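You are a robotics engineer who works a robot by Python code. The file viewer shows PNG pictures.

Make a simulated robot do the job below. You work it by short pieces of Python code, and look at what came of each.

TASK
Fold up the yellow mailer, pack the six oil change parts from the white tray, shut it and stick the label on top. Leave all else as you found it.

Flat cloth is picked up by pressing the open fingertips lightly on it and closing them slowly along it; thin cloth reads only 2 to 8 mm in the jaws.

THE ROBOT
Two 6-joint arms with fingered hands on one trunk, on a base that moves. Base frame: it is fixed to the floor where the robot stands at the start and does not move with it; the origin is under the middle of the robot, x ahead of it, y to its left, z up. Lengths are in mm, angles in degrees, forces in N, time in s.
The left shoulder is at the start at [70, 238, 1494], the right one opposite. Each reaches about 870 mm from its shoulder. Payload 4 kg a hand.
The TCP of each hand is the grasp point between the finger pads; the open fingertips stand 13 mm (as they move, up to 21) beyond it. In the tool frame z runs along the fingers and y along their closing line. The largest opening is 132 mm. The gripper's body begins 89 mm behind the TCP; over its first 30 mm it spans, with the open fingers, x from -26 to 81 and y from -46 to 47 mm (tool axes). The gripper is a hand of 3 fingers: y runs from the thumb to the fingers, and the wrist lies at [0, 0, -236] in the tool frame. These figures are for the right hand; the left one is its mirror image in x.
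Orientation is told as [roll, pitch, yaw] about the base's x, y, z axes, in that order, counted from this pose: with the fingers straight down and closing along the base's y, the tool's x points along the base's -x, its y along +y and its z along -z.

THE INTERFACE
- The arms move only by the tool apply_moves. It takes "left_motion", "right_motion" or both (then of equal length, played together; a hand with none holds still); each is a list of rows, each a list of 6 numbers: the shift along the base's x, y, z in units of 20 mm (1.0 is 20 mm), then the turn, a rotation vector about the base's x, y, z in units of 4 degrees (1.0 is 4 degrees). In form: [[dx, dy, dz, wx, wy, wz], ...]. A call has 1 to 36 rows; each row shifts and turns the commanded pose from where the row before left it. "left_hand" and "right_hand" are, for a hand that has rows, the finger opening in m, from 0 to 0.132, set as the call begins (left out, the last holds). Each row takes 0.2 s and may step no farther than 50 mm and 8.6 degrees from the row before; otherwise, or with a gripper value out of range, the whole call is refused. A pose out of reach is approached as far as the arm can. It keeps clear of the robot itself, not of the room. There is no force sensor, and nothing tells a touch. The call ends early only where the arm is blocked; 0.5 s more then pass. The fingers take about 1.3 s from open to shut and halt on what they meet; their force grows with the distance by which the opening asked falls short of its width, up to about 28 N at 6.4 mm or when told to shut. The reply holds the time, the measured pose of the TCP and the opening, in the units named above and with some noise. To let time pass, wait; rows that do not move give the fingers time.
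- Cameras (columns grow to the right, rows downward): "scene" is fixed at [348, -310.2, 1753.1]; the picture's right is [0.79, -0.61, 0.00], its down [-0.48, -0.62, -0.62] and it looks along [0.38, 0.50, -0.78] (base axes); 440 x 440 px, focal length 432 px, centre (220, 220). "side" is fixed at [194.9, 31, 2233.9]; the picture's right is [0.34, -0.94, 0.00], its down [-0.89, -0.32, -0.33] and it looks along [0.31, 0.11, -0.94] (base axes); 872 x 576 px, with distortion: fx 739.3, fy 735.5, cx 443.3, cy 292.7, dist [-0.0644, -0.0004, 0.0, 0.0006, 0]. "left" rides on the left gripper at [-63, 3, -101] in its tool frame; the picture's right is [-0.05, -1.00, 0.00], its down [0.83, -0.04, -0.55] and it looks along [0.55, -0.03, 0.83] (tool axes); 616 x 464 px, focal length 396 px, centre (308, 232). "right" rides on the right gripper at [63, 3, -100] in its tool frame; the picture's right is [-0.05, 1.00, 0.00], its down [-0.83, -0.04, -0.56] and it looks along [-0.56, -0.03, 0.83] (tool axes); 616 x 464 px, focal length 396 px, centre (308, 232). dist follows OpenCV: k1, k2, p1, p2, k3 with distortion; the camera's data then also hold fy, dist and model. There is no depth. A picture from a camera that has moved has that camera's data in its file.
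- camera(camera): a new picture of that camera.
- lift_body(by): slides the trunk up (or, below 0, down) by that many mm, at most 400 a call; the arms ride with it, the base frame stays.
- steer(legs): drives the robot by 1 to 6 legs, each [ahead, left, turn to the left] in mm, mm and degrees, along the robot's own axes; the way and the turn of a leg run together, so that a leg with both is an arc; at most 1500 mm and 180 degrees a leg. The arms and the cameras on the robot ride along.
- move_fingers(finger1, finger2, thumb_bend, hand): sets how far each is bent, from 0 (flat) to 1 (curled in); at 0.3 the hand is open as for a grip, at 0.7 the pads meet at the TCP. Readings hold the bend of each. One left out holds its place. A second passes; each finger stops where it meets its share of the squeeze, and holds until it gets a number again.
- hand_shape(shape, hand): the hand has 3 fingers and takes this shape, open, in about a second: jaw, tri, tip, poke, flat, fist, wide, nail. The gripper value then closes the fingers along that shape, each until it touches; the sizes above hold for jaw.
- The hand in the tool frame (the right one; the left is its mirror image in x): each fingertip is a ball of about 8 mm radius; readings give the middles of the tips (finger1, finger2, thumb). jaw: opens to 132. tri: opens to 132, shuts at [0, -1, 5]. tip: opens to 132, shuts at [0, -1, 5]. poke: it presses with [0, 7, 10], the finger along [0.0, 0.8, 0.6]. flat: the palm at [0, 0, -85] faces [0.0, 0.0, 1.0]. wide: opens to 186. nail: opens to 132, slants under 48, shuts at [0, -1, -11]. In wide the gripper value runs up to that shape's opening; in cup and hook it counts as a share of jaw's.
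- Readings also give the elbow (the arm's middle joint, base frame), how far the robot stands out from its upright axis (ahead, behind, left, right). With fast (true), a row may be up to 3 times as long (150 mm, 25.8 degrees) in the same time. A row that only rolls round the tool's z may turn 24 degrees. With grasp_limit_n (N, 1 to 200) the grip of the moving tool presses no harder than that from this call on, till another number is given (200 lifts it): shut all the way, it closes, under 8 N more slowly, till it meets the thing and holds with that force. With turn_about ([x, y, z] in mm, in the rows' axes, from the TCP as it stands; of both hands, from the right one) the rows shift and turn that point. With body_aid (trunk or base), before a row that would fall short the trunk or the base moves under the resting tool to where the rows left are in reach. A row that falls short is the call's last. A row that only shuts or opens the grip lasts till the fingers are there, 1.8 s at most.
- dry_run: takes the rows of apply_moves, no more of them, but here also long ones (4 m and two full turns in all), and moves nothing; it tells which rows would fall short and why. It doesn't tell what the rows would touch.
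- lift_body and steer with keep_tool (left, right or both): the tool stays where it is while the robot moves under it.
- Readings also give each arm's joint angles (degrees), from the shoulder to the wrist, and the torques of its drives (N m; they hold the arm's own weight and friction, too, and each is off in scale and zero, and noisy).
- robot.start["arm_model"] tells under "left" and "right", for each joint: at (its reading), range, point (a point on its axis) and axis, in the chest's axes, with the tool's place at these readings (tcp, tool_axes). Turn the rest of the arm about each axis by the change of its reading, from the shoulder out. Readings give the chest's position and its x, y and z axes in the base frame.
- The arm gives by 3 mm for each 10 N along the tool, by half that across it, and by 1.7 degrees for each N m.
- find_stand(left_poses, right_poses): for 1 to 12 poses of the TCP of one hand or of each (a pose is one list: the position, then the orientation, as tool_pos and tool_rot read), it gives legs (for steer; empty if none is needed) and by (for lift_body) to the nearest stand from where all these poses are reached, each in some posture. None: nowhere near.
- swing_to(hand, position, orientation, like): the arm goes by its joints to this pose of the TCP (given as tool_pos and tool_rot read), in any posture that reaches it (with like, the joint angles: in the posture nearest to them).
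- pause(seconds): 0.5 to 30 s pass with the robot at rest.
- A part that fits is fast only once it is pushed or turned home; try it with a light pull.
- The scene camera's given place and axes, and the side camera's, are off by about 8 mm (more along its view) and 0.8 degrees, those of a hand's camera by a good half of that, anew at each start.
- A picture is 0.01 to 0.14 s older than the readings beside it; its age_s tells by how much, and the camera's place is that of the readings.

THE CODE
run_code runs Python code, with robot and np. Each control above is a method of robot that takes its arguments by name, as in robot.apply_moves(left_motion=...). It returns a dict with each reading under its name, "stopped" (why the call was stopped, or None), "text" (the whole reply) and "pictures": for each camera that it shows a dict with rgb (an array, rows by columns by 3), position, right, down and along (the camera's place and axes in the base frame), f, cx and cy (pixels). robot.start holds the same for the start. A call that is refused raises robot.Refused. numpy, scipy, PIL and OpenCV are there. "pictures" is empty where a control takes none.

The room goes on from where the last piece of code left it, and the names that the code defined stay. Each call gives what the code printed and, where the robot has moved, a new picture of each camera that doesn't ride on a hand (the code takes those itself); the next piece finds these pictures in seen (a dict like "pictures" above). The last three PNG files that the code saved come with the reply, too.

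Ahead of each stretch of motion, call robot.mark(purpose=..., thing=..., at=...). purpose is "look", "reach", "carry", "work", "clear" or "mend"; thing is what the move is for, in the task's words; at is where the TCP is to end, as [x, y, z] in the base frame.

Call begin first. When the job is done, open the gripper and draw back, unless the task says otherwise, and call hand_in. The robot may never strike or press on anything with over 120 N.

Request:
begin()

```text
The code runs in /workdir/runs/start0.
time_s: 0.0
left_tool_pos: [295.1, 379.7, 1063.5]
left_tool_rot: [-0.1, 0.1, 0.0]
left_width: 132.2
left_shape: jaw
left_bend: [0.3, 0.3, 0.3]
left_fingertips: [[-11.6, 73.7, 5.0], [11.7, 73.8, 5.0], [-0.4, -75.0, 4.3]]
left_joint angles: [-34.9, 77.5, 0.0, 129.4, 58.0, -70.7, 131.0]
left_joint torques: [3.43, 8.09, -0.17, 2.85, -0.03, -0.09, -0.02]
left_elbow: [55.8, 550.0, 1418.4]
right_tool_pos: [431.8, -236.1, 901.8]
right_tool_rot: [-0.1, 0.1, 0.0]
right_width: 131.9
right_shape: jaw
right_bend: [0.3, 0.3, 0.3]
right_fingertips: [[11.6, 74.0, 4.9], [-11.8, 74.0, 4.8], [0.3, -75.2, 4.1]]
right_joint angles: [2.9, 0.0, 0.0, 85.8, 0.0, -88.7, -90.0]
right_joint torques: [7.99, 0.01, -0.29, 5.56, -0.11, 0.07, -0.01]
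right_elbow: [115.1, -239.7, 1175.8]
trunk travel left (down, up): [-940.0, 0.0]
robot x, y, heading: [2.0, -2.1, -0.1]
stands out: [470.0, 235.0, 627.0, 322.0]
chest position: [2.9, 1.4, 1494.0]
chest axes: [[1.0, 0.0, -0.0015], [0.0, 1.0, -0.0009], [0.0015, 0.0009, 1.0]]
at 0 s; pictures: scene, side
```

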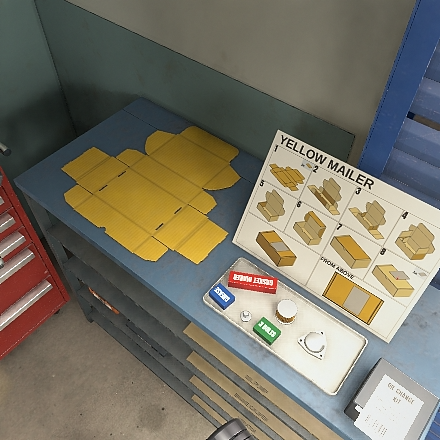

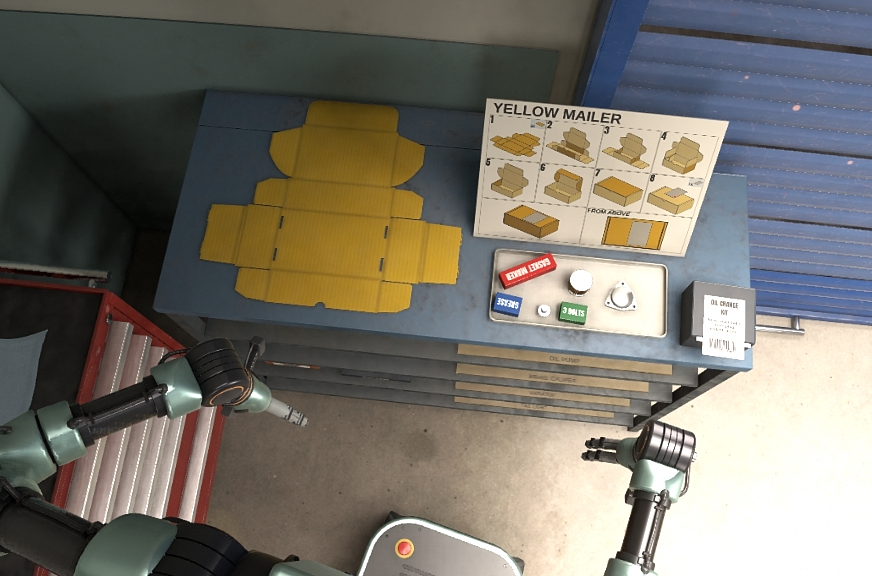

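```python
import numpy as np, cv2, json
from PIL import Image
print(robot.start.keys())
for k,v in robot.start.items():
    if k not in('pictures','text'): print(k, v)
for n,p in robot.start['pictures'].items():
    print(n,{k:(v if k!='rgb' else v.shape) for k,v in p.items()})
def save(a,name,s=1,crop=None):
    if crop: a=a[crop[1]:crop[3],crop[0]:crop[2]]
    a=cv2.resize(a,None,fx=s,fy=s,interpolation=cv2.INTER_CUBIC)
    Image.fromarray(a).save(name)
P=robot.start['pictures']
save(P['side']['rgb'],'a.png',4,(465,85,745,265))
save(P['scene']['rgb'],'b.png',5,(220,120,440,350))
save(P['side']['rgb'],'c.png',4,(190,85,470,325))
```

```text
dict_keys(['stopped', 'text', 'time_s', 'left_tool_pos', 'left_tool_rot', 'left_width', 'left_shape', 'left_bend', 'left_fingertips', 'left_joint angles', 'left_joint torques', 'left_elbow', 'right_tool_pos', 'right_tool_rot', 'right_width', 'right_shape', 'right_bend', 'right_fingertips', 'right_joint angles', 'right_joint torques', 'right_elbow', 'trunk travel left (down, up)', 'robot x, y, heading', 'stands out', 'chest position', 'chest axes', 'pictures', 'arm_model'])
stopped None
time_s 0.0
left_tool_pos [295.1, 379.7, 1063.5]
left_tool_rot [-0.1, 0.1, 0.0]
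left_width 132.2
left_shape jaw
left_bend [0.3, 0.3, 0.3]
left_fingertips [[-11.6, 73.7, 5.0], [11.7, 73.8, 5.0], [-0.4, -75.0, 4.3]]
left_joint angles [-34.9, 77.5, 0.0, 129.4, 58.0, -70.7, 131.0]
left_joint torques [3.43, 8.09, -0.17, 2.85, -0.03, -0.09, -0.02]
left_elbow [55.8, 550.0, 1418.4]
right_tool_pos [431.8, -236.1, 901.8]
right_tool_rot [-0.1, 0.1, 0.0]
right_width 131.9
right_shape jaw
right_bend [0.3, 0.3, 0.3]
right_fingertips [[11.6, 74.0, 4.9], [-11.8, 74.0, 4.8], [0.3, -75.2, 4.1]]
right_joint angles [2.9, 0.0, 0.0, 85.8, 0.0, -88.7, -90.0]
right_joint torques [7.99, 0.01, -0.29, 5.56, -0.11, 0.07, -0.01]
right_elbow [115.1, -239.7, 1175.8]
trunk travel left (down, up) [-940.0, 0.0]
robot x, y, heading [2.0, -2.1, -0.1]
stands out [470.0, 235.0, 627.0, 322.0]
chest position [2.9, 1.4, 1494.0]
chest axes [[1.0, 0.0, -0.0015], [0.0, 1.0, -0.0009], [0.0015, 0.0009, 1.0]]
arm_model {'left': {'at': [-34.94, 77.49, 0.0, 129.4, 57.99, -70.73, 131.0], 'range': [[-66.0, 170.0], [-23.0, 147.0], [0.0, 0.0], [2.0, 144.0], [-164.0, 164.0], [-115.0, 115.0], [-172.0, 172.0]], 'point': [[67.8, 166.5, 0.7], [67.8, 236.3, 0.8], [55.9, 330.1, -16.2], [52.7, 549.3, -73.0], [137.3, 509.3, -121.2], [290.2, 376.4, -191.8], [290.3, 376.5, -246.8]], 'axis': [[0.0, -1.0, -0.0009], [0.8206, 0.0005, -0.5715], [0.0, 0.0, 0.0], [-0.5579, -0.2158, -0.8013], [-0.7126, 0.6194, 0.3294], [-0.6564, -0.7544, -0.0013], [-0.0015, -0.0005, 1.0]], 'slides': [False, False, False, False, False, False, False], 'tcp': [290.5, 376.6, -428.2], 'tool_axes': [[-1.0, 0.0004, -0.0015], [0.0004, 1.0, 0.0005], [0.0015, 0.0005, -1.0]]}, 'right': {'at': [2.94, 0.0, 0.0, 85.83, 0.0, -88.75, -90.0], 'range': [[-66.0, 170.0], [-23.0, 147.0], [0.0, 0.0], [2.0, 144.0], [-164.0, 164.0], [-115.0, 115.0], [-172.0, 172.0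]], 'point': [[67.8, -169.3, 0.4], [67.8, -239.1, 0.3], [72.9, -239.0, -95.7], [114.6, -238.8, -318.2], [214.9, -238.8, -350.1], [429.4, -238.8, -354.4], [429.5, -238.7, -409.4]], 'axis': [[0.0, -1.0, -0.0009], [-0.9986, 0.0, -0.0528], [0.0, 0.0, 0.0], [0.0, -1.0, -0.0009], [0.9998, 0.0, -0.0199], [0.0, -1.0, -0.0008], [0.0019, 0.0008, -1.0]], 'slides': [False, False, False, False, False, False, False], 'tcp': [429.9, -238.6, -590.7], 'tool_axes': [[-1.0, 0.0, -0.0019], [0.0, 1.0, 0.0008], [0.0019, 0.0008, -1.0]]}}
scene {'position': array([ 348. , -310.2, 1753.1]), 'right': array([ 0.7927, -0.6096,  0.    ]), 'down': array([-0.476 , -0.619 , -0.6247]), 'along': array([ 0.3808,  0.4952, -0.7809]), 'f': 432.5, 'cx': 220.0, 'cy': 220.0, 'age_s': 0.068, 'rgb': (440, 440, 3)}
right {'position': array([ 369.7, -232.9, 1001.3]), 'right': array([5.140e-02, 9.986e-01, 8.000e-04]), 'down': array([ 0.831 , -0.0433,  0.5547]), 'along': array([ 0.554 , -0.0278, -0.8321]), 'f': 395.9, 'cx': 308.0, 'cy': 232.0, 'age_s': 0.097, 'rgb': (464, 616, 3)}
left {'position': array([ 355.6,  381.3, 1165.6]), 'right': array([ 0.051 , -0.9987,  0.0015]), 'down': array([-0.8297, -0.0415,  0.5567]), 'along': array([-0.5559, -0.0297, -0.8307]), 'f': 395.9, 'cx': 308.0, 'cy': 232.0, 'age_s': 0.086, 'rgb': (464, 616, 3)}
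side {'position': array([ 194.9,   31. , 2233.9]), 'right': array([ 0.3372, -0.9414,  0.    ]), 'down': array([-0.8877, -0.3179, -0.333 ]), 'along': array([ 0.3135,  0.1123, -0.9429]), 'f': 739.3, 'cx': 443.3, 'cy': 292.7, 'fy': 735.5, 'dist': array([-0.0644, -0.0004,  0.    ,  0.0006,  0.    ]), 'model': 'radial', 'age_s': 0.1, 'rgb': (576, 872, 3)}
at 0 s; pictures: a.png, b.png, c.png
```

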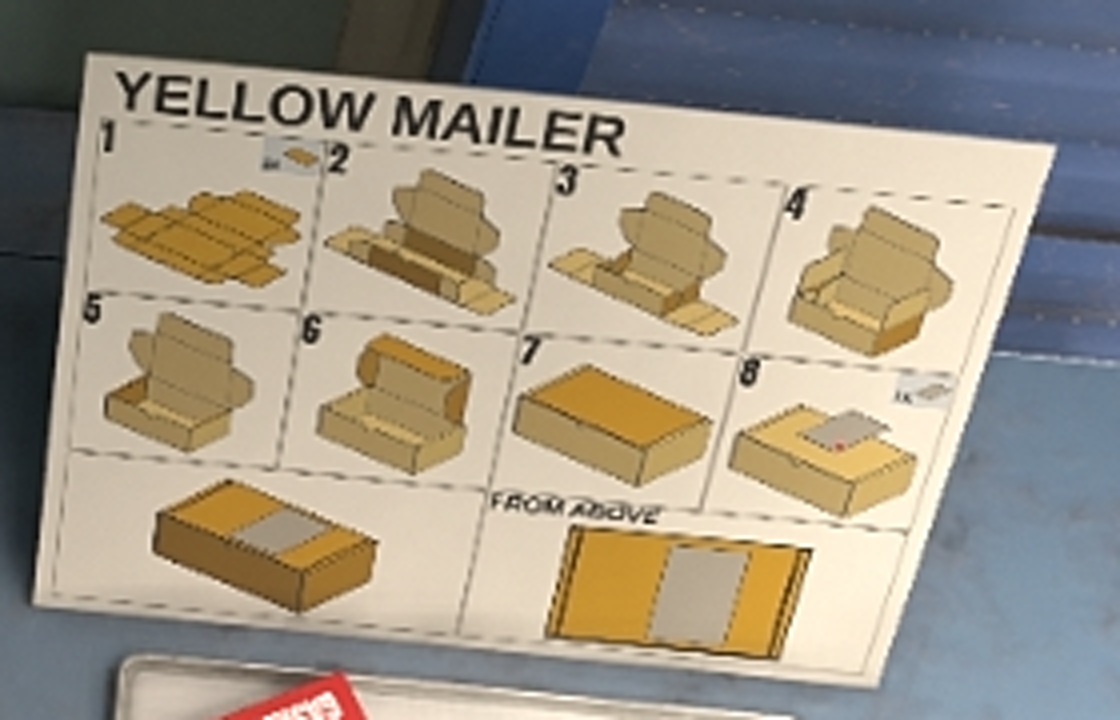

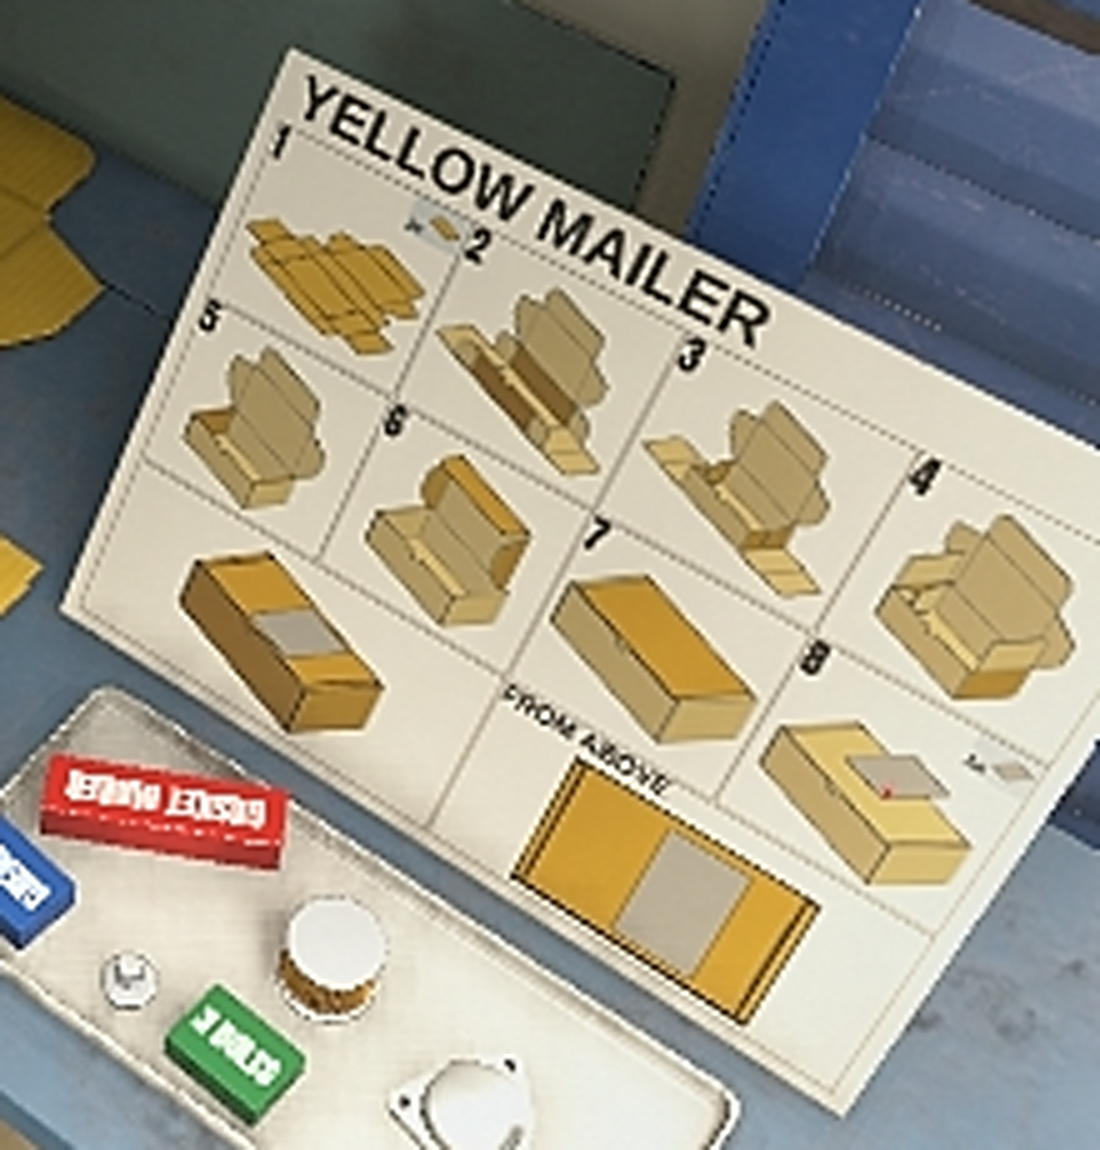

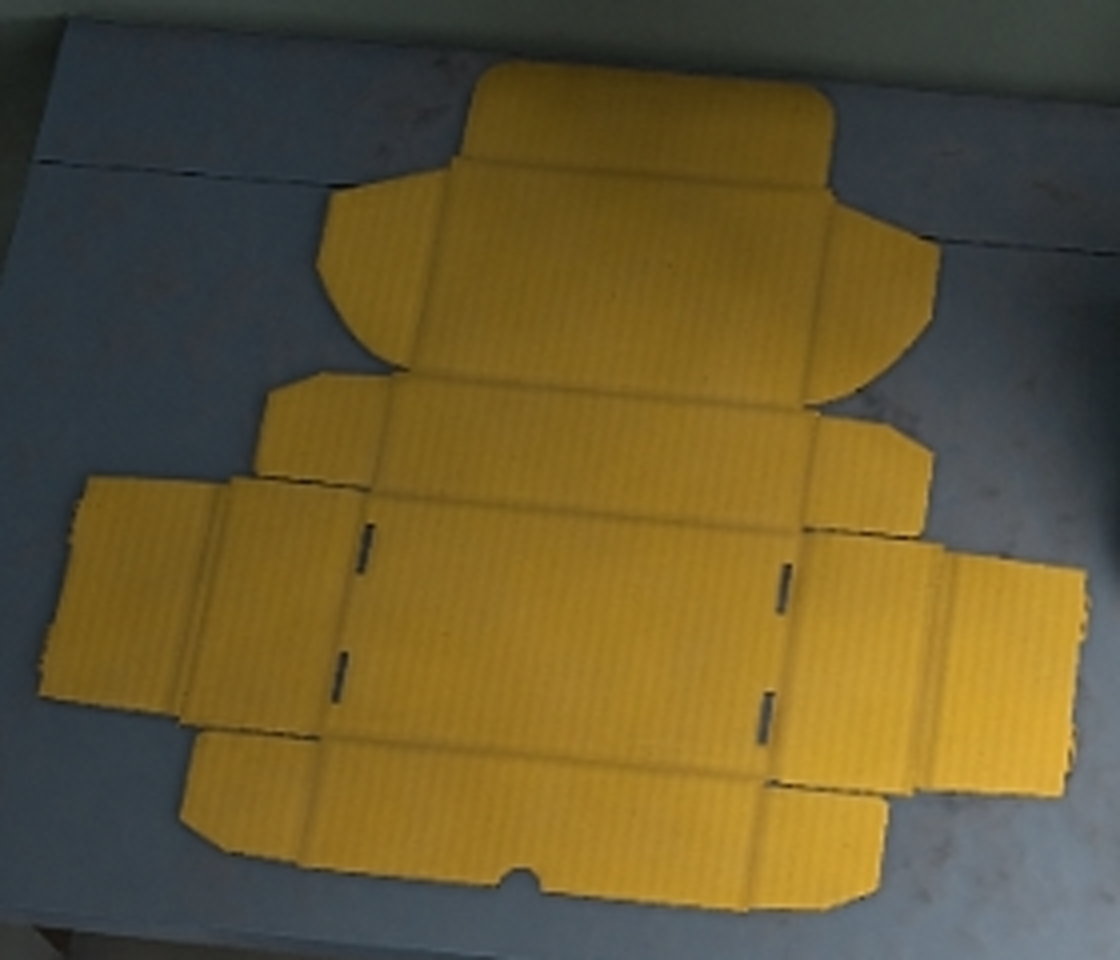

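```python
def grab(c,n=1):
    ps=[robot.camera(camera=c)['pictures'][c] for _ in range(n)]
    p=dict(ps[-1]); p['rgb']=np.clip(np.mean([q['rgb'].astype(float) for q in ps],0),0,255).astype(np.uint8)
    return p
r=robot.camera(camera='side'); print(r['text'])
S0=grab('side',6); C0=grab('scene',6)
save(S0['rgb'],'a.png',5,(480,240,770,375))
save(C0['rgb'],'b.png',5,(50,110,260,280))
save(C0['rgb'],'c.png',5,(195,250,440,440))
print(robot.camera(camera='side')['text'])
```

```text
taken
taken
at 0 s; pictures: a.png, b.png, c.png
```

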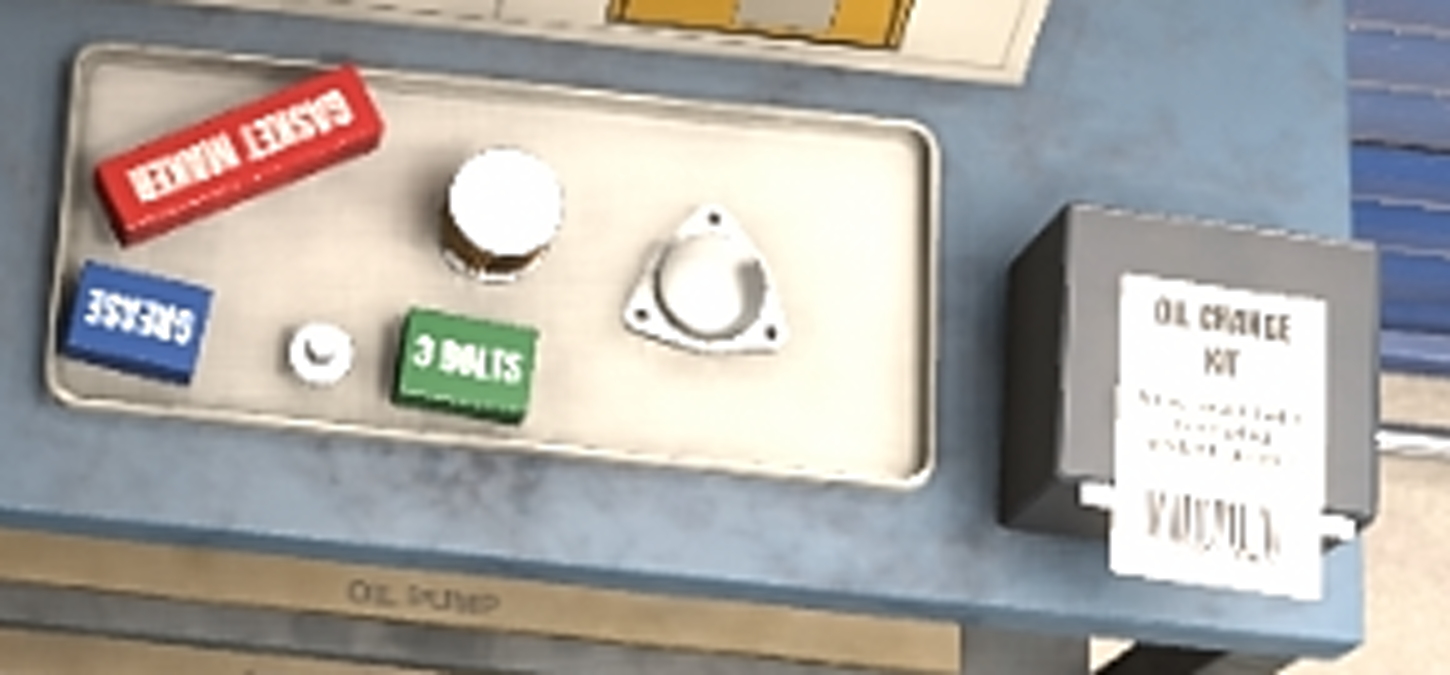

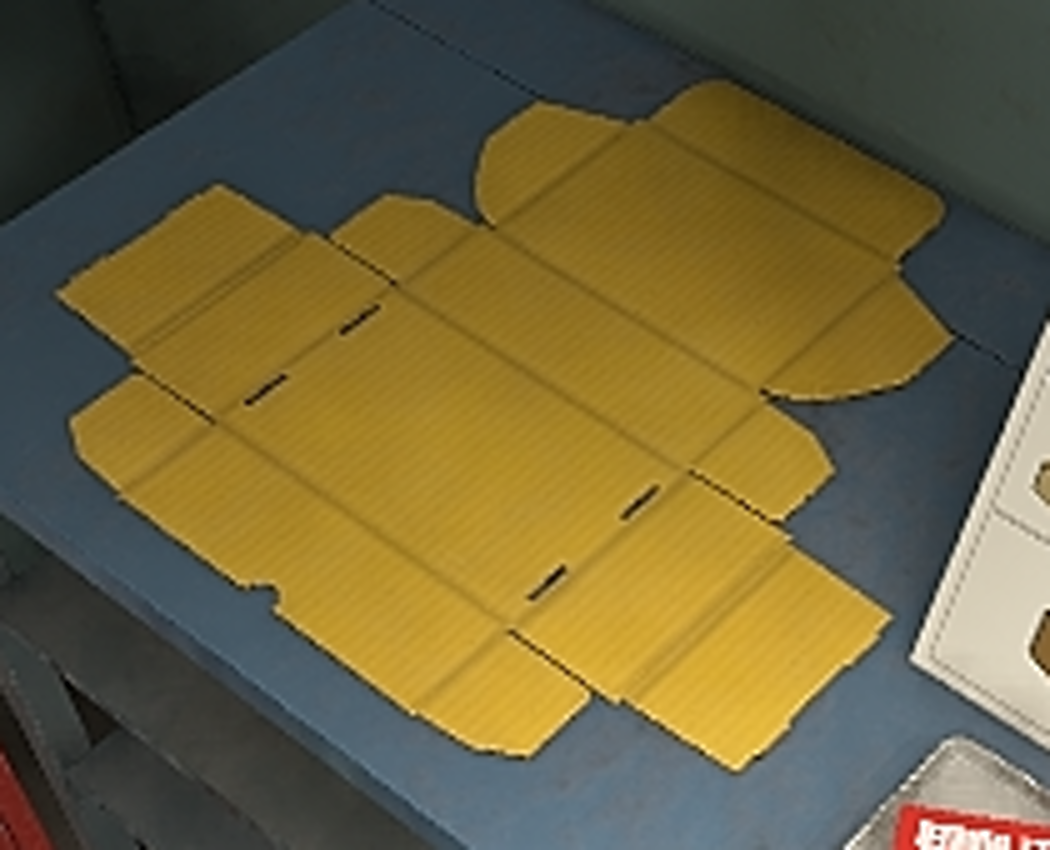

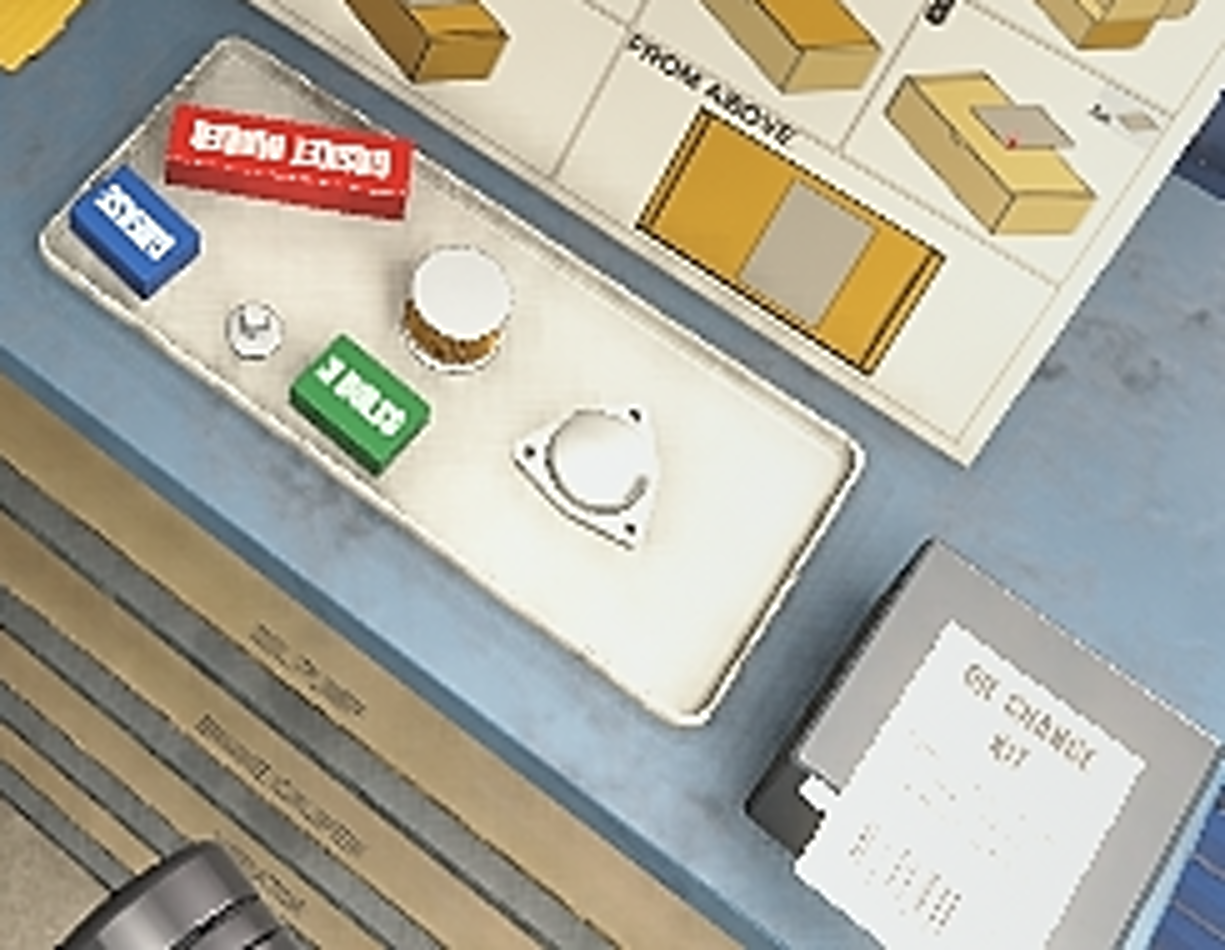

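```python
def ray(p,u,v):
    fy=p.get('fy',p['f'])
    x=(u-p['cx'])/p['f']; y=(v-p['cy'])/fy
    if 'dist' in p:
        K=np.array([[p['f'],0,p['cx']],[0,fy,p['cy']],[0,0,1]])
        x,y=cv2.undistortPoints(np.array([[[u,v]]],float),K,np.array(p['dist']))[0,0]
    d=p['along']+x*p['right']+y*p['down']
    return np.array(p['position'],float),d/np.linalg.norm(d)
def proj(p,X):
    X=np.atleast_2d(np.array(X,float))-p['position']
    z=X@p['along']; x=X@p['right']/z; y=X@p['down']/z
    if 'dist' in p:
        k1,k2,p1,p2,k3=p['dist']; r2=x*x+y*y; s=1+k1*r2+k2*r2*r2+k3*r2**3
        x,y=x*s+2*p1*x*y+p2*(r2+2*x*x), y*s+p1*(r2+2*y*y)+2*p2*x*y
    return np.stack([p['cx']+p['f']*x,p['cy']+p.get('fy',p['f'])*y],1)
def tri(*obs):
    A=np.zeros((3,3));b=np.zeros(3);rs=[]
    for p,u,v in obs:
        o,d=ray(p,u,v);M=np.eye(3)-np.outer(d,d);A+=M;b+=M@o;rs.append((o,M))
    X=np.linalg.solve(A,b)
    return X,[np.linalg.norm(M@(X-o)) for o,M in rs]
def onz(p,u,v,z):
    o,d=ray(p,u,v);return o+d*(z-o[2])/d[2]
def cr(x,y,s,x0,y0): return (x0+(x+.5)/s-.5,y0+(y+.5)/s-.5)
np.set_printoptions(precision=1,suppress=True,linewidth=160)
pairs={'slotLB':((365,548),(360,320)),'slotLF':((340,677),(265,390)),'slotRB':((784,588),(640,502)),'slotRF':((766,718),(547,583)),
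'Lfar':((88,478),(220,184)),'Lnear':((38,694),(56,294)),'Rfar':((1088,571),(892,617)),'Rnear':((1063,796),(738,771)),'notch':((521,868),(272,588)),
'dustL':((331,192),(540,101)),'dustR':((941,245),(953,338))}
for k,(a,b) in pairs.items():
    X,e=tri((S0,*cr(*a,4,190,85)),(C0,*cr(*b,5,50,110)));print(k,X,np.array(e))
pairs2={'h1':((713,218),(635,413)),'h2':((641,315),(529,453)),'h3':((770,332),(630,528)),'filt':((506,201),(462,292)),'plug':((320,345),(255,318)),
'labTL':((1122,275),(952,622)),'labTR':((1327,298),(1145,765)),'labBL':((1110,572),(797,868)),'dispTL':((1070,205),(935,541)),'dispFL':((1060,475),(797,755)),'dispBotL':((1000,522),(747,805)),'card':((1022,84),(968,466))}
for k,(a,b) in pairs2.items():
    X,e=tri((S0,*cr(*a,5,480,240)),(C0,*cr(*b,5,195,250)));print(k,X,np.array(e))
```

```text
slotLB [667.7 551.9 878. ] [10.8 10.8]
slotLF [598.  533.3 881.1] [10.6 10.6]
slotRB [720.1 346.  873.1] [10.7 10.7]
slotRF [650.1 327.5 876.8] [10.7 10.7]
Lfar [656.5 701.8 879.8] [10. 10.]
Lnear [538.2 670.4 883.9] [10.6 10.6]
Rfar [782.2 206.6 867.8] [11.1 11.1]
Rnear [662.5 176.8 872.2] [10.4 10.4]
notch [536.  409.5 879.2] [10.9 10.9]
dustL [855.5 658.2 871.9] [10.7 10.7]
dustR [935.4 343.2 865.8] [11.7 11.7]
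h1 [ 775.9 -130.7  867.6] [10.4 10.4]
h2 [ 726.7 -115.2  867.8] [10.7 10.7]
h3 [ 737.9 -164.9  865.8] [10.5 10.5]
filt [743.5 -50.2 895.4] [10.4 10.4]
plug [666.3  -0.8 887. ] [10.1 10.1]
labTL [ 784.4 -276.6  920.9] [9.3 9.3]
labTR [ 806.  -355.5  909.7] [10.5 10.5]
labBL [ 666.2 -298.5  929.3] [8.8 8.8]
dispTL [ 806.9 -251.9  917.2] [9.7 9.7]
dispFL [ 697.2 -272.6  926.1] [9. 9.]
dispBotL [ 694.5 -270.1  862.8] [10.1 10.1]
card [ 881.3 -234.7  851.9] [11. 11.]
at 0 s; pictures: none, as the robot has not moved
```

```python
L0=grab('left',3);R0=grab('right',3)
save(L0['rgb'],'a.png',1.5);save(R0['rgb'],'b.png',1.5)
im=S0['rgb'].copy()
save(im,'c.png',1.8)
```

```text
at 0 s; pictures: a.png, b.png, c.png
```

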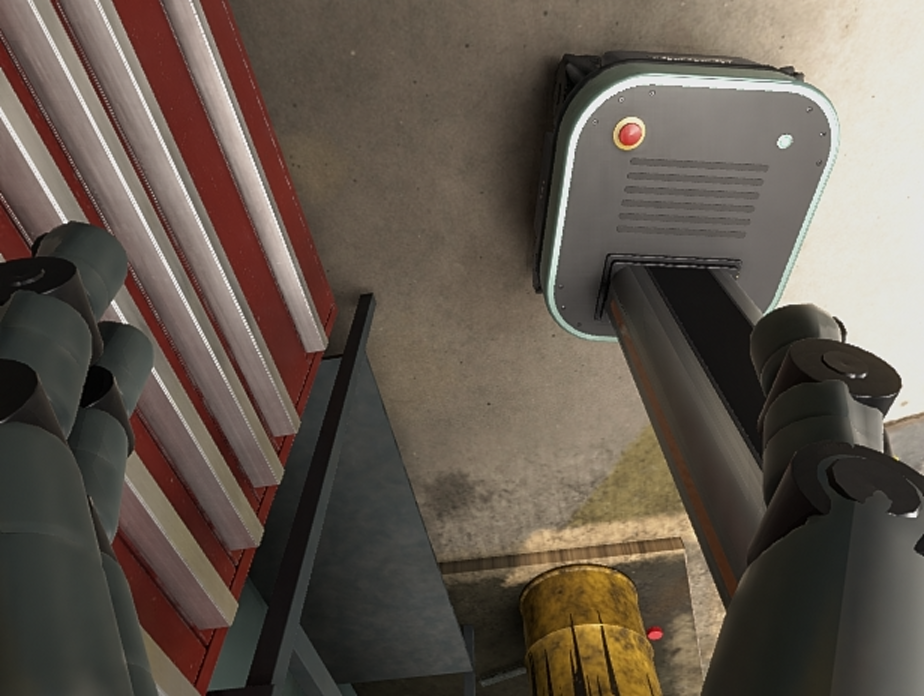

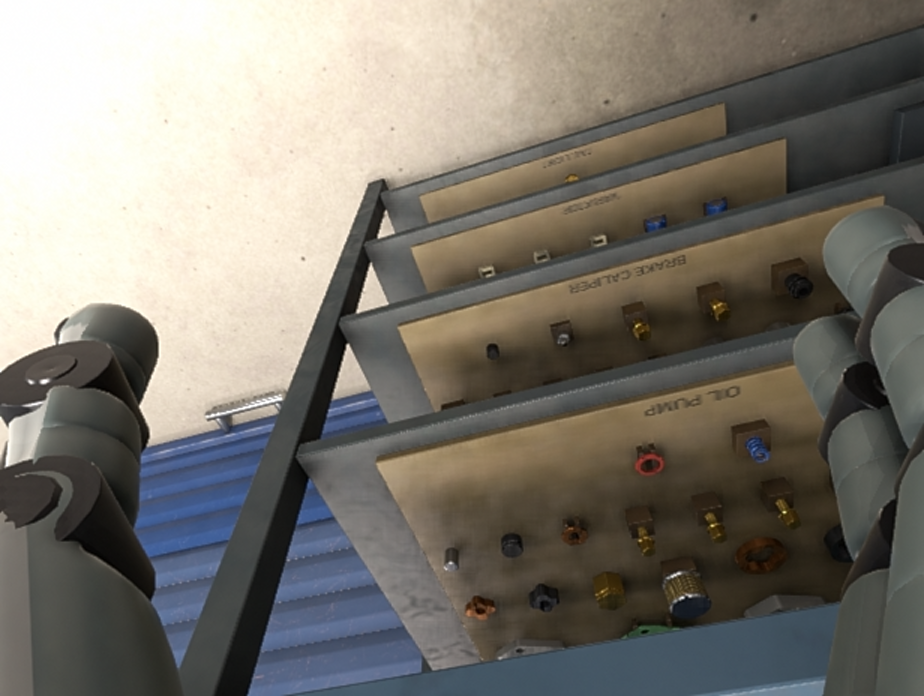

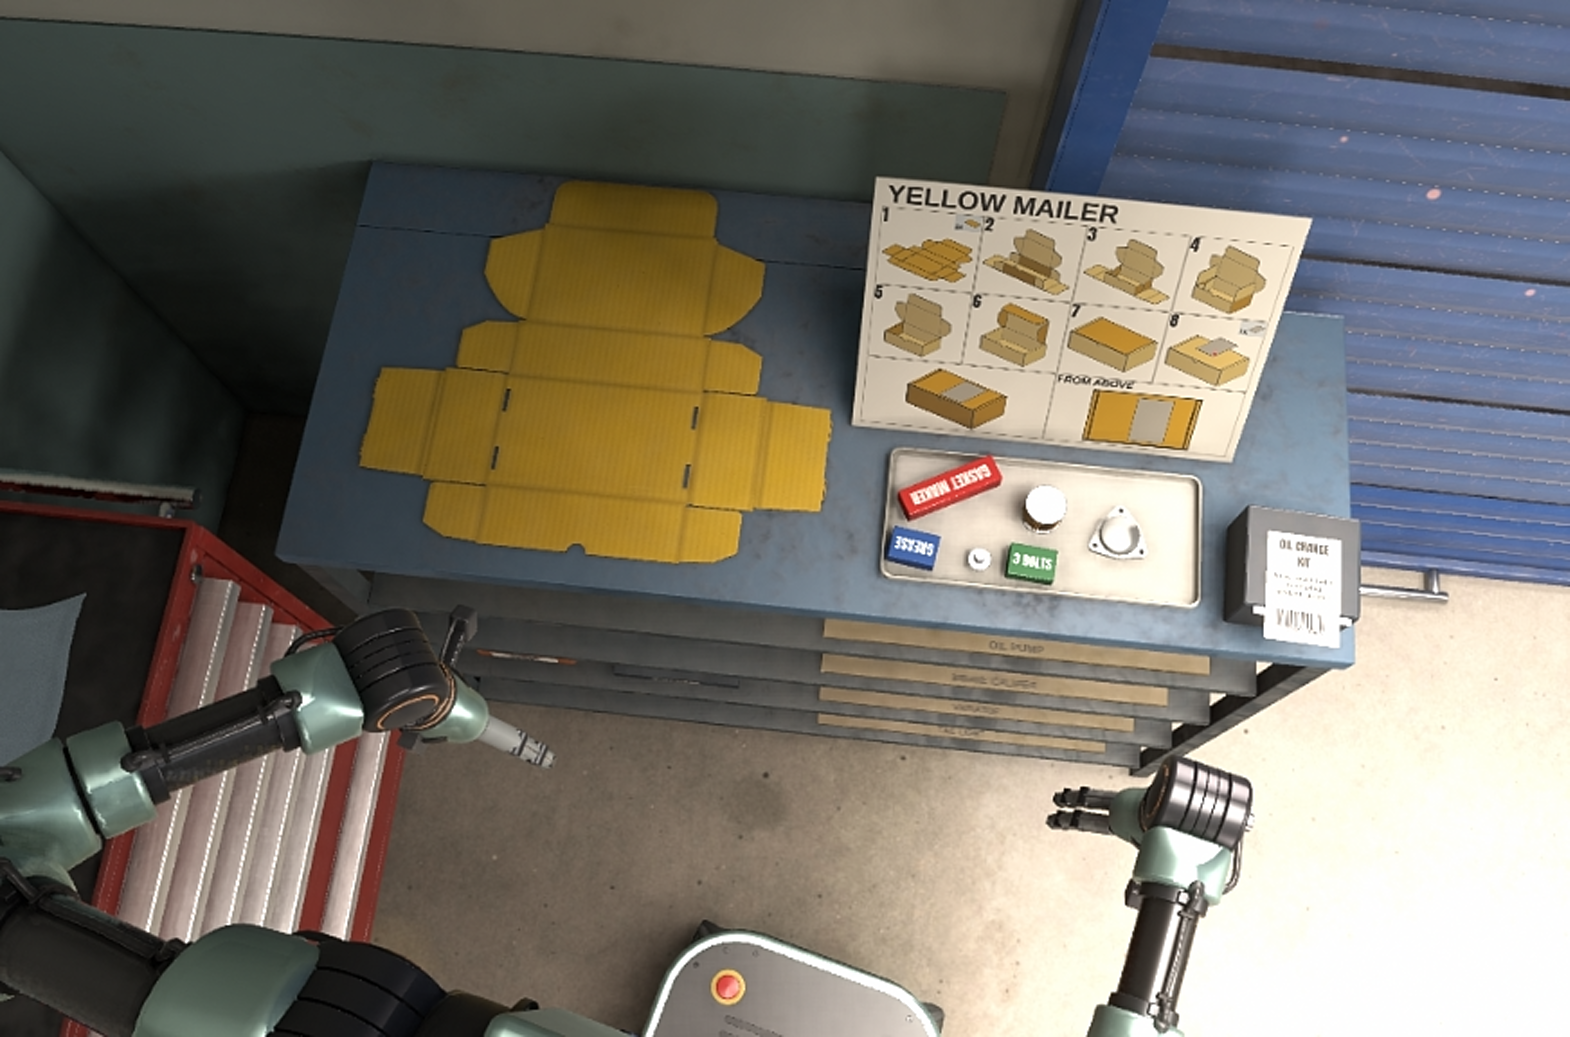

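```python
from scipy.optimize import least_squares
from scipy.spatial.transform import Rotation as Rot
def adj(p,x):
    q=dict(p);R=Rot.from_rotvec(np.radians(x[3:6])).as_matrix()
    q['position']=p['position']+x[:3]
    for k in('right','down','along'):q[k]=R@p[k]
    return q
obs=[(cr(*a,4,190,85),cr(*b,5,50,110)) for a,b in pairs.values()]
obs2=[(cr(*a,5,480,240),cr(*b,5,195,250)) for a,b in pairs2.values()]
def res(x):
    s=adj(S0,x[:6]);c=adj(C0,x[6:12]);z=x[12]
    r=list(x[:3]/8)+list(x[3:6]/.6)+list(x[6:9]/8)+list(x[9:12]/.6)
    for a,b in obs:
        r+=list((onz(s,*a,z)-onz(c,*b,z))[:2]/1.0)
    for a,b in obs2:
        r+=[tri((s,*a),(c,*b))[1][0]/.7]
    for i,dz in((0,5),(1,5),(2,5),(11,0),(10,0)):
        r+=[(tri((s,*obs2[i][0]),(c,*obs2[i][1]))[0][2]-z-dz)/6]
    return np.array(r)
o=least_squares(res,np.r_[np.zeros(12),875]);print(o.x,o.cost)
S1=adj(S0,o.x[:6]);C1=adj(C0,o.x[6:12]);ZT=o.x[12]
pts={k:onz(S1,*ob[0],ZT) for k,ob in zip(pairs,obs)}
for k in pts:print(k,pts[k])
cen=np.mean([pts[k] for k in('slotLB','slotLF','slotRB','slotRF')],0)
vv=pts['Lfar']+pts['Lnear']-pts['Rfar']-pts['Rnear'];ang=np.degrees(np.arctan2(-vv[0],vv[1]));print(cen,ang)
def frame(c,ang):
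    a=np.radians(ang);return np.array(c,float),np.array([[np.cos(a),-np.sin(a),0],[np.sin(a),np.cos(a),0],[0,0,1]])
def rect(p,c,ang,ur,vr,s=2,z=0,grid=20):
    c,R=frame(c,ang)
    us=np.arange(ur[1],ur[0],-1/s);vs=np.arange(vr[1],vr[0],-1/s)
    U,V=np.meshgrid(us,vs,indexing='ij')
    X=np.stack([U.ravel(),V.ravel(),np.full(U.size,z)],1)@R.T+c
    uv=proj(p,X).reshape(*U.shape,2).astype(np.float32)
    im=cv2.remap(p['rgb'],uv[...,0],uv[...,1],cv2.INTER_CUBIC)
    if grid:
        for u in range(int(np.ceil(ur[0]/grid))*grid,int(ur[1]),grid):
            y=int(round((ur[1]-u)*s));cv2.line(im,(0,y),(8,y),(255,255,255),1);cv2.putText(im,str(u),(10,y+4),0,.38,(255,255,255),1)
            for v in range(int(np.ceil(vr[0]/grid))*grid,int(vr[1]),grid):
                cv2.circle(im,(int(round((vr[1]-v)*s)),y),1,(255,0,0),-1)
        for v in range(int(np.ceil(vr[0]/grid))*grid,int(vr[1]),grid):
            x=int(round((vr[1]-v)*s));cv2.line(im,(x,0),(x,8),(255,255,255),1);cv2.putText(im,str(v),(x-12,20),0,.38,(255,255,255),1)
    return im
Image.fromarray(rect(S1,cen,ang,(-180,360),(-300,300),2.2)).save('a.png')
Image.fromarray(rect(S1,cen,ang,(-700,400),(-900,500),1,grid=100)).save('b.png')
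```

```text
[  2.3  -3.3   1.3  -0.    0.6   0.1  -2.3   3.3  -1.3  -0.3  -0.7  -0.1 871.2] 7.859490671559399
slotLB [668.3 551.  871.2]
slotLF [599.3 534.  871.2]
slotRB [719.1 342.6 871.2]
slotRF [650.5 325.4 871.2]
Lfar [656.6 702.4 871.2]
Lnear [539.7 673.8 871.2]
Rfar [779.4 201.9 871.2]
Rnear [661.3 173.4 871.2]
notch [537.  409.3 871.2]
dustL [852.8 653.5 871.2]
dustR [930.6 336.7 871.2]
[659.3 438.2 871.2] 13.724946686569641
at 0 s; pictures: a.png, b.png
```

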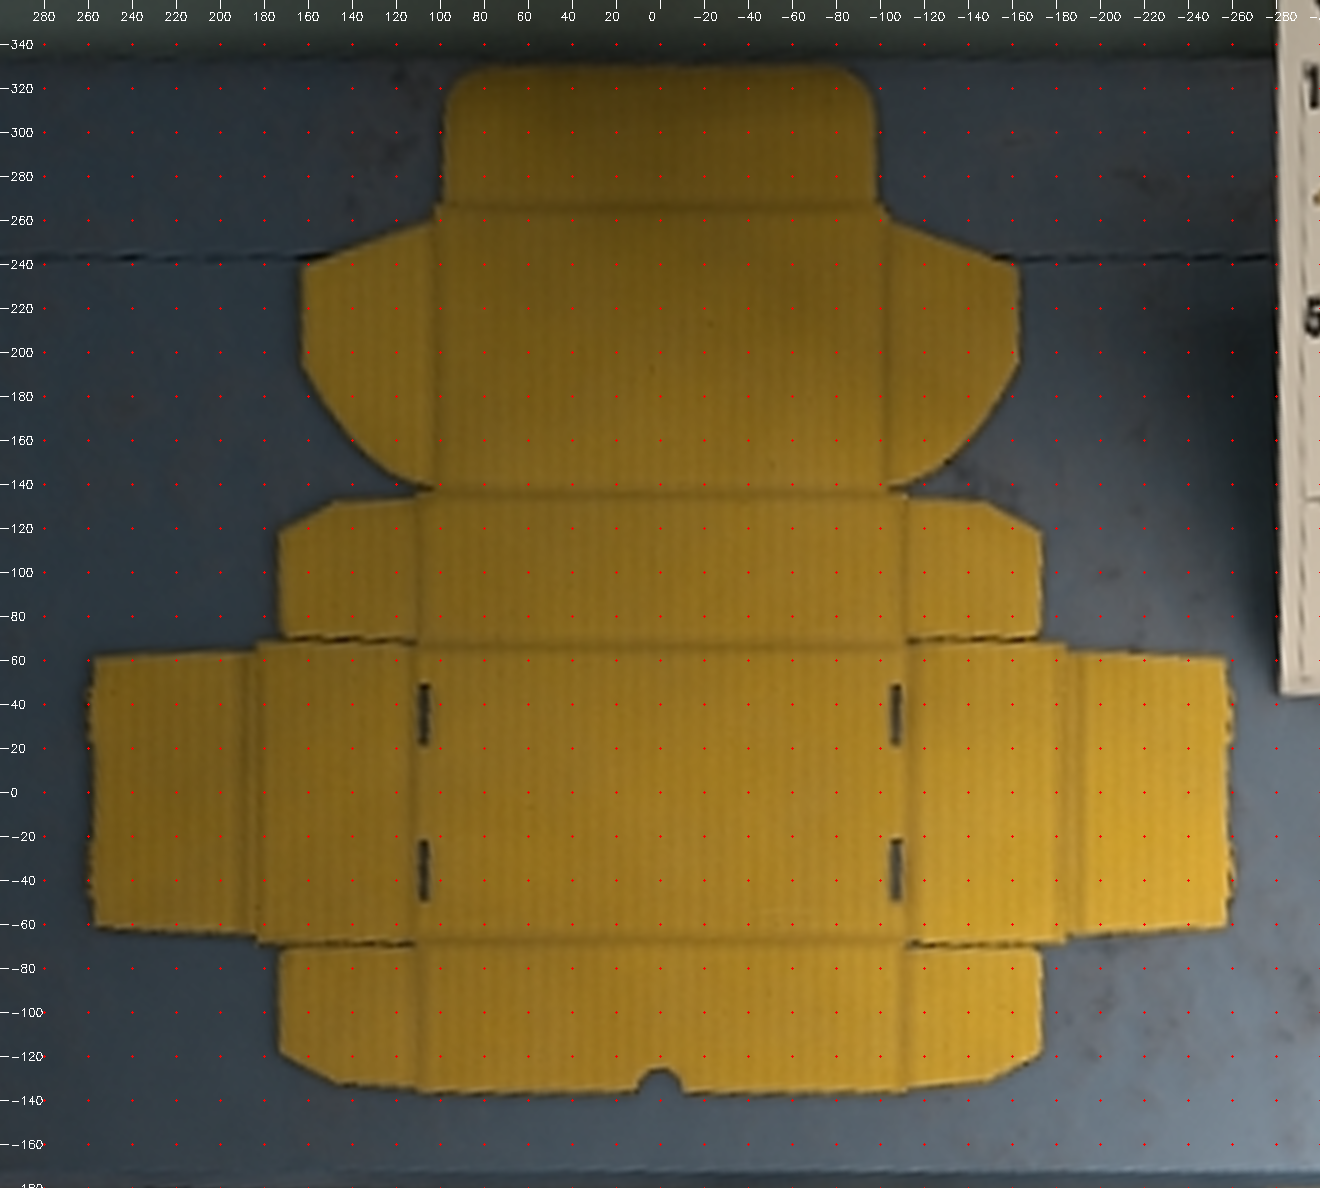

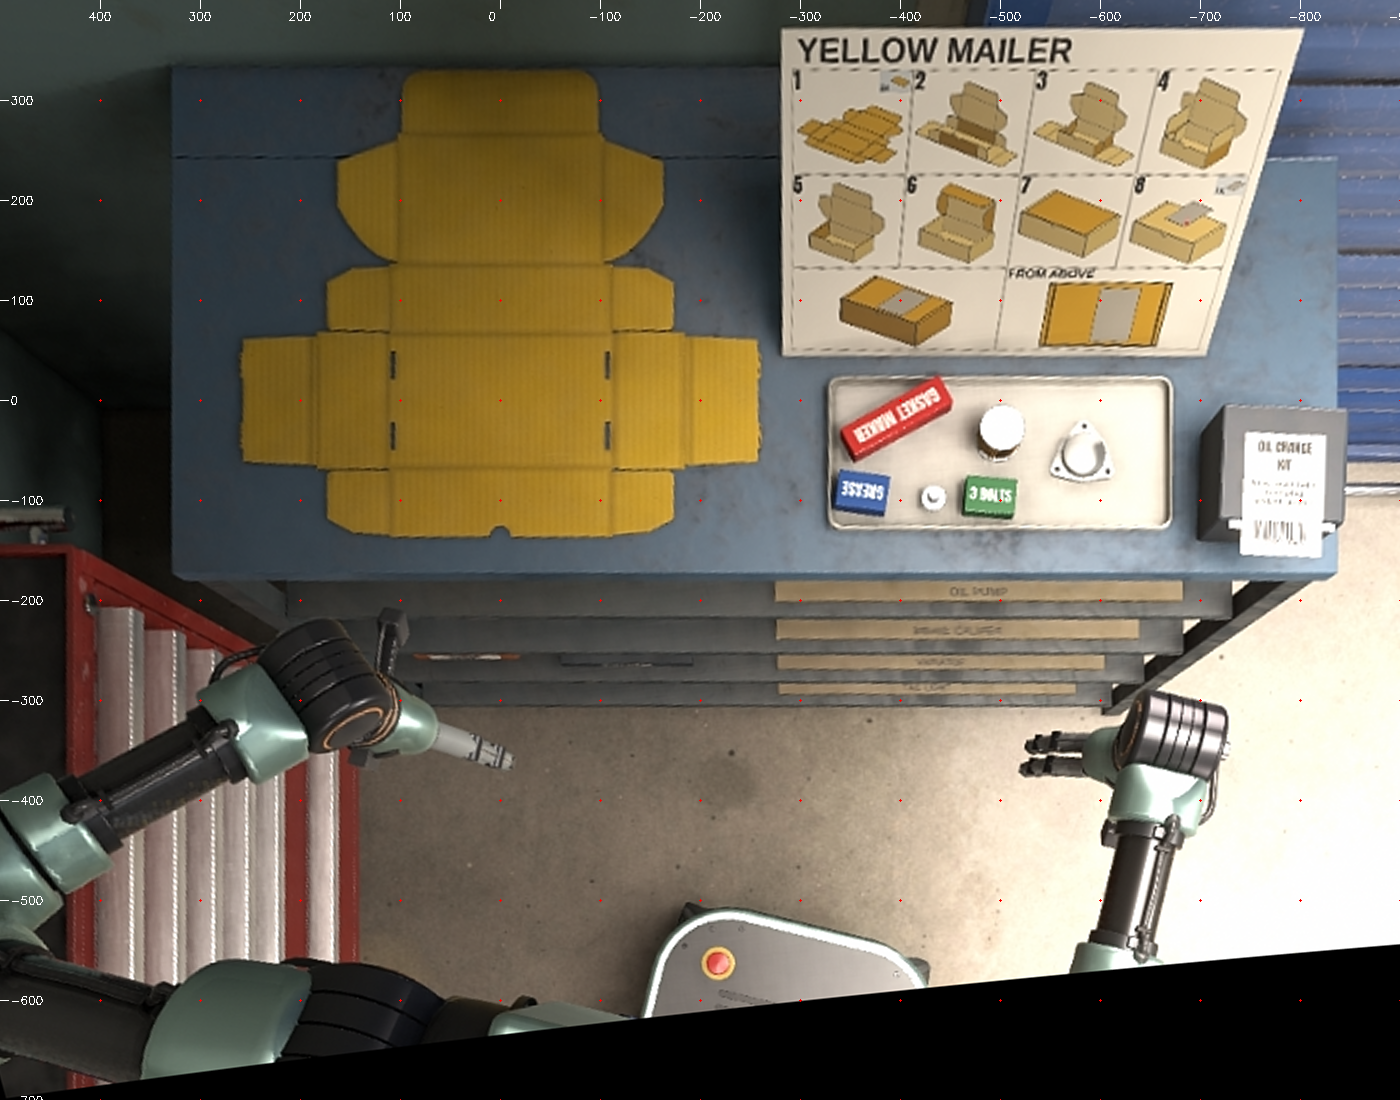

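```python
def br(a,g=.6): return (255*(a/255.)**g).astype(np.uint8)
im=np.hstack([br(L0['rgb'][130:330,0:130]),br(L0['rgb'][130:330,486:616]),br(R0['rgb'][130:330,0:130]),br(R0['rgb'][130:330,486:616])])
save(im,'a.png',3)
BC,BR=frame(cen,ang)
def tob(X): return (np.array(X)-BC)@BR
def tow(x): return np.array(x,float)@BR.T+BC
# card corners
for nm,a,b in(('TL',cr(88,54,4,465,85),cr(292,47,5,220,120)),('BL',cr(33,604,4,465,85),cr(61,608,5,220,120)),('BR',cr(878,686,4,465,85),cr(845,1114,5,220,120))):
    X,e=tri((S1,*a),(C1,*b));print(nm,tob(X),e)
for k,(a,b) in zip(pairs2,obs2):
    X,e=tri((S1,*a),(C1,*b));print(k,tob(X),np.array(e))
# estop
X,e=tri((S1,727/1.8,987/1.8),(L0,630/1.5,133/1.5));print('estop',X,e)
zb=X[2]-25
for px in((742,931),(830,950),(905,985),(940,1012),(700,922),(660,990),(645,1030)): print(px,onz(S1,px[0]/1.8,px[1]/1.8,zb))
for px in((600,65),(700,70),(820,90),(838,130),(548,290),(570,120),(560,55),(800,70)): print(px,onz(L0,px[0]/1.5,px[1]/1.5,zb))
print('chest floor corner',tob(onz(L0,333/1.5,330/1.5,60)),tob(onz(L0,200/1.5,690/1.5,60)),tob(onz(S1,403/1.8,770/1.8,60)))
print('robot',tob([0,0,0]))
save(br(C0['rgb']),'b.png',2.5)
```

```text
TL [ 193.8 -283.6  264.2] [np.float64(0.6534772686926115), np.float64(0.6534772686928079)]
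BL [  44.1 -282.3    2.2] [np.float64(0.1128239263831067), np.float64(0.1128239263830604)]
BR [  44.4 -705.2    2.5] [np.float64(0.07898384633710129), np.float64(0.07898384633689691)]
h1 [ -28.  -582.2    6.8] [0.1 0.1]
h2 [ -70.2 -555.9    3.2] [0.2 0.2]
h3 [ -71.8 -606.3    3.1] [0.1 0.1]
filt [ -39.1 -497.1   31.3] [0.2 0.2]
plug [-100.1 -431.1   17.8] [0.1 0.1]
labTL [ -57.8 -722.6   68.2] [0.4 0.4]
labTR [ -57.2 -801.7   61.4] [0.7 0.7]
labBL [-172.8 -717.6   67.8] [0.7 0.7]
dispTL [ -30.6 -704.2   64.5] [0.1 0.1]
dispFL [-137.6 -699.7   66.4] [0.6 0.6]
dispBotL [-138.  -697.7   -0.8] [0.3 0.3]
card [  44.  -705.1    1.3] [0.2 0.2]
estop [147.4 122.5 269.5] [np.float64(1.3093156743712393), np.float64(1.3093156743712773)]
(742, 931) [227.9 130.1 244.5]
(830, 950) [245.9   2.1 244.5]
(905, 985) [ 236.2 -114.5  244.5]
(940, 1012) [ 217.8 -173.   244.5]
(700, 922) [219.1 191.5 244.5]
(660, 990) [111.3 211.3 244.5]
(645, 1030) [ 53.3 211.3 244.5]
(600, 65) [230.6 177.9 244.5]
(700, 70) [231.4  34.6 244.5]
(820, 90) [ 214.  -146.2  244.5]
(838, 130) [ 160.5 -194.8  244.5]
(548, 290) [-131.   204.1  244.5]
(570, 120) [154.4 208.9 244.5]
(560, 55) [240.5 236.2 244.5]
(800, 70) [ 238.6 -107.5  244.5]
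chest floor corner [-936.5  423.1 -811.2] [-2330.8  1373.   -811.2] [-295.3  394.7 -811.2]
robot [-744.4 -269.3 -871.2]
at 0 s; pictures: a.png, b.png
```

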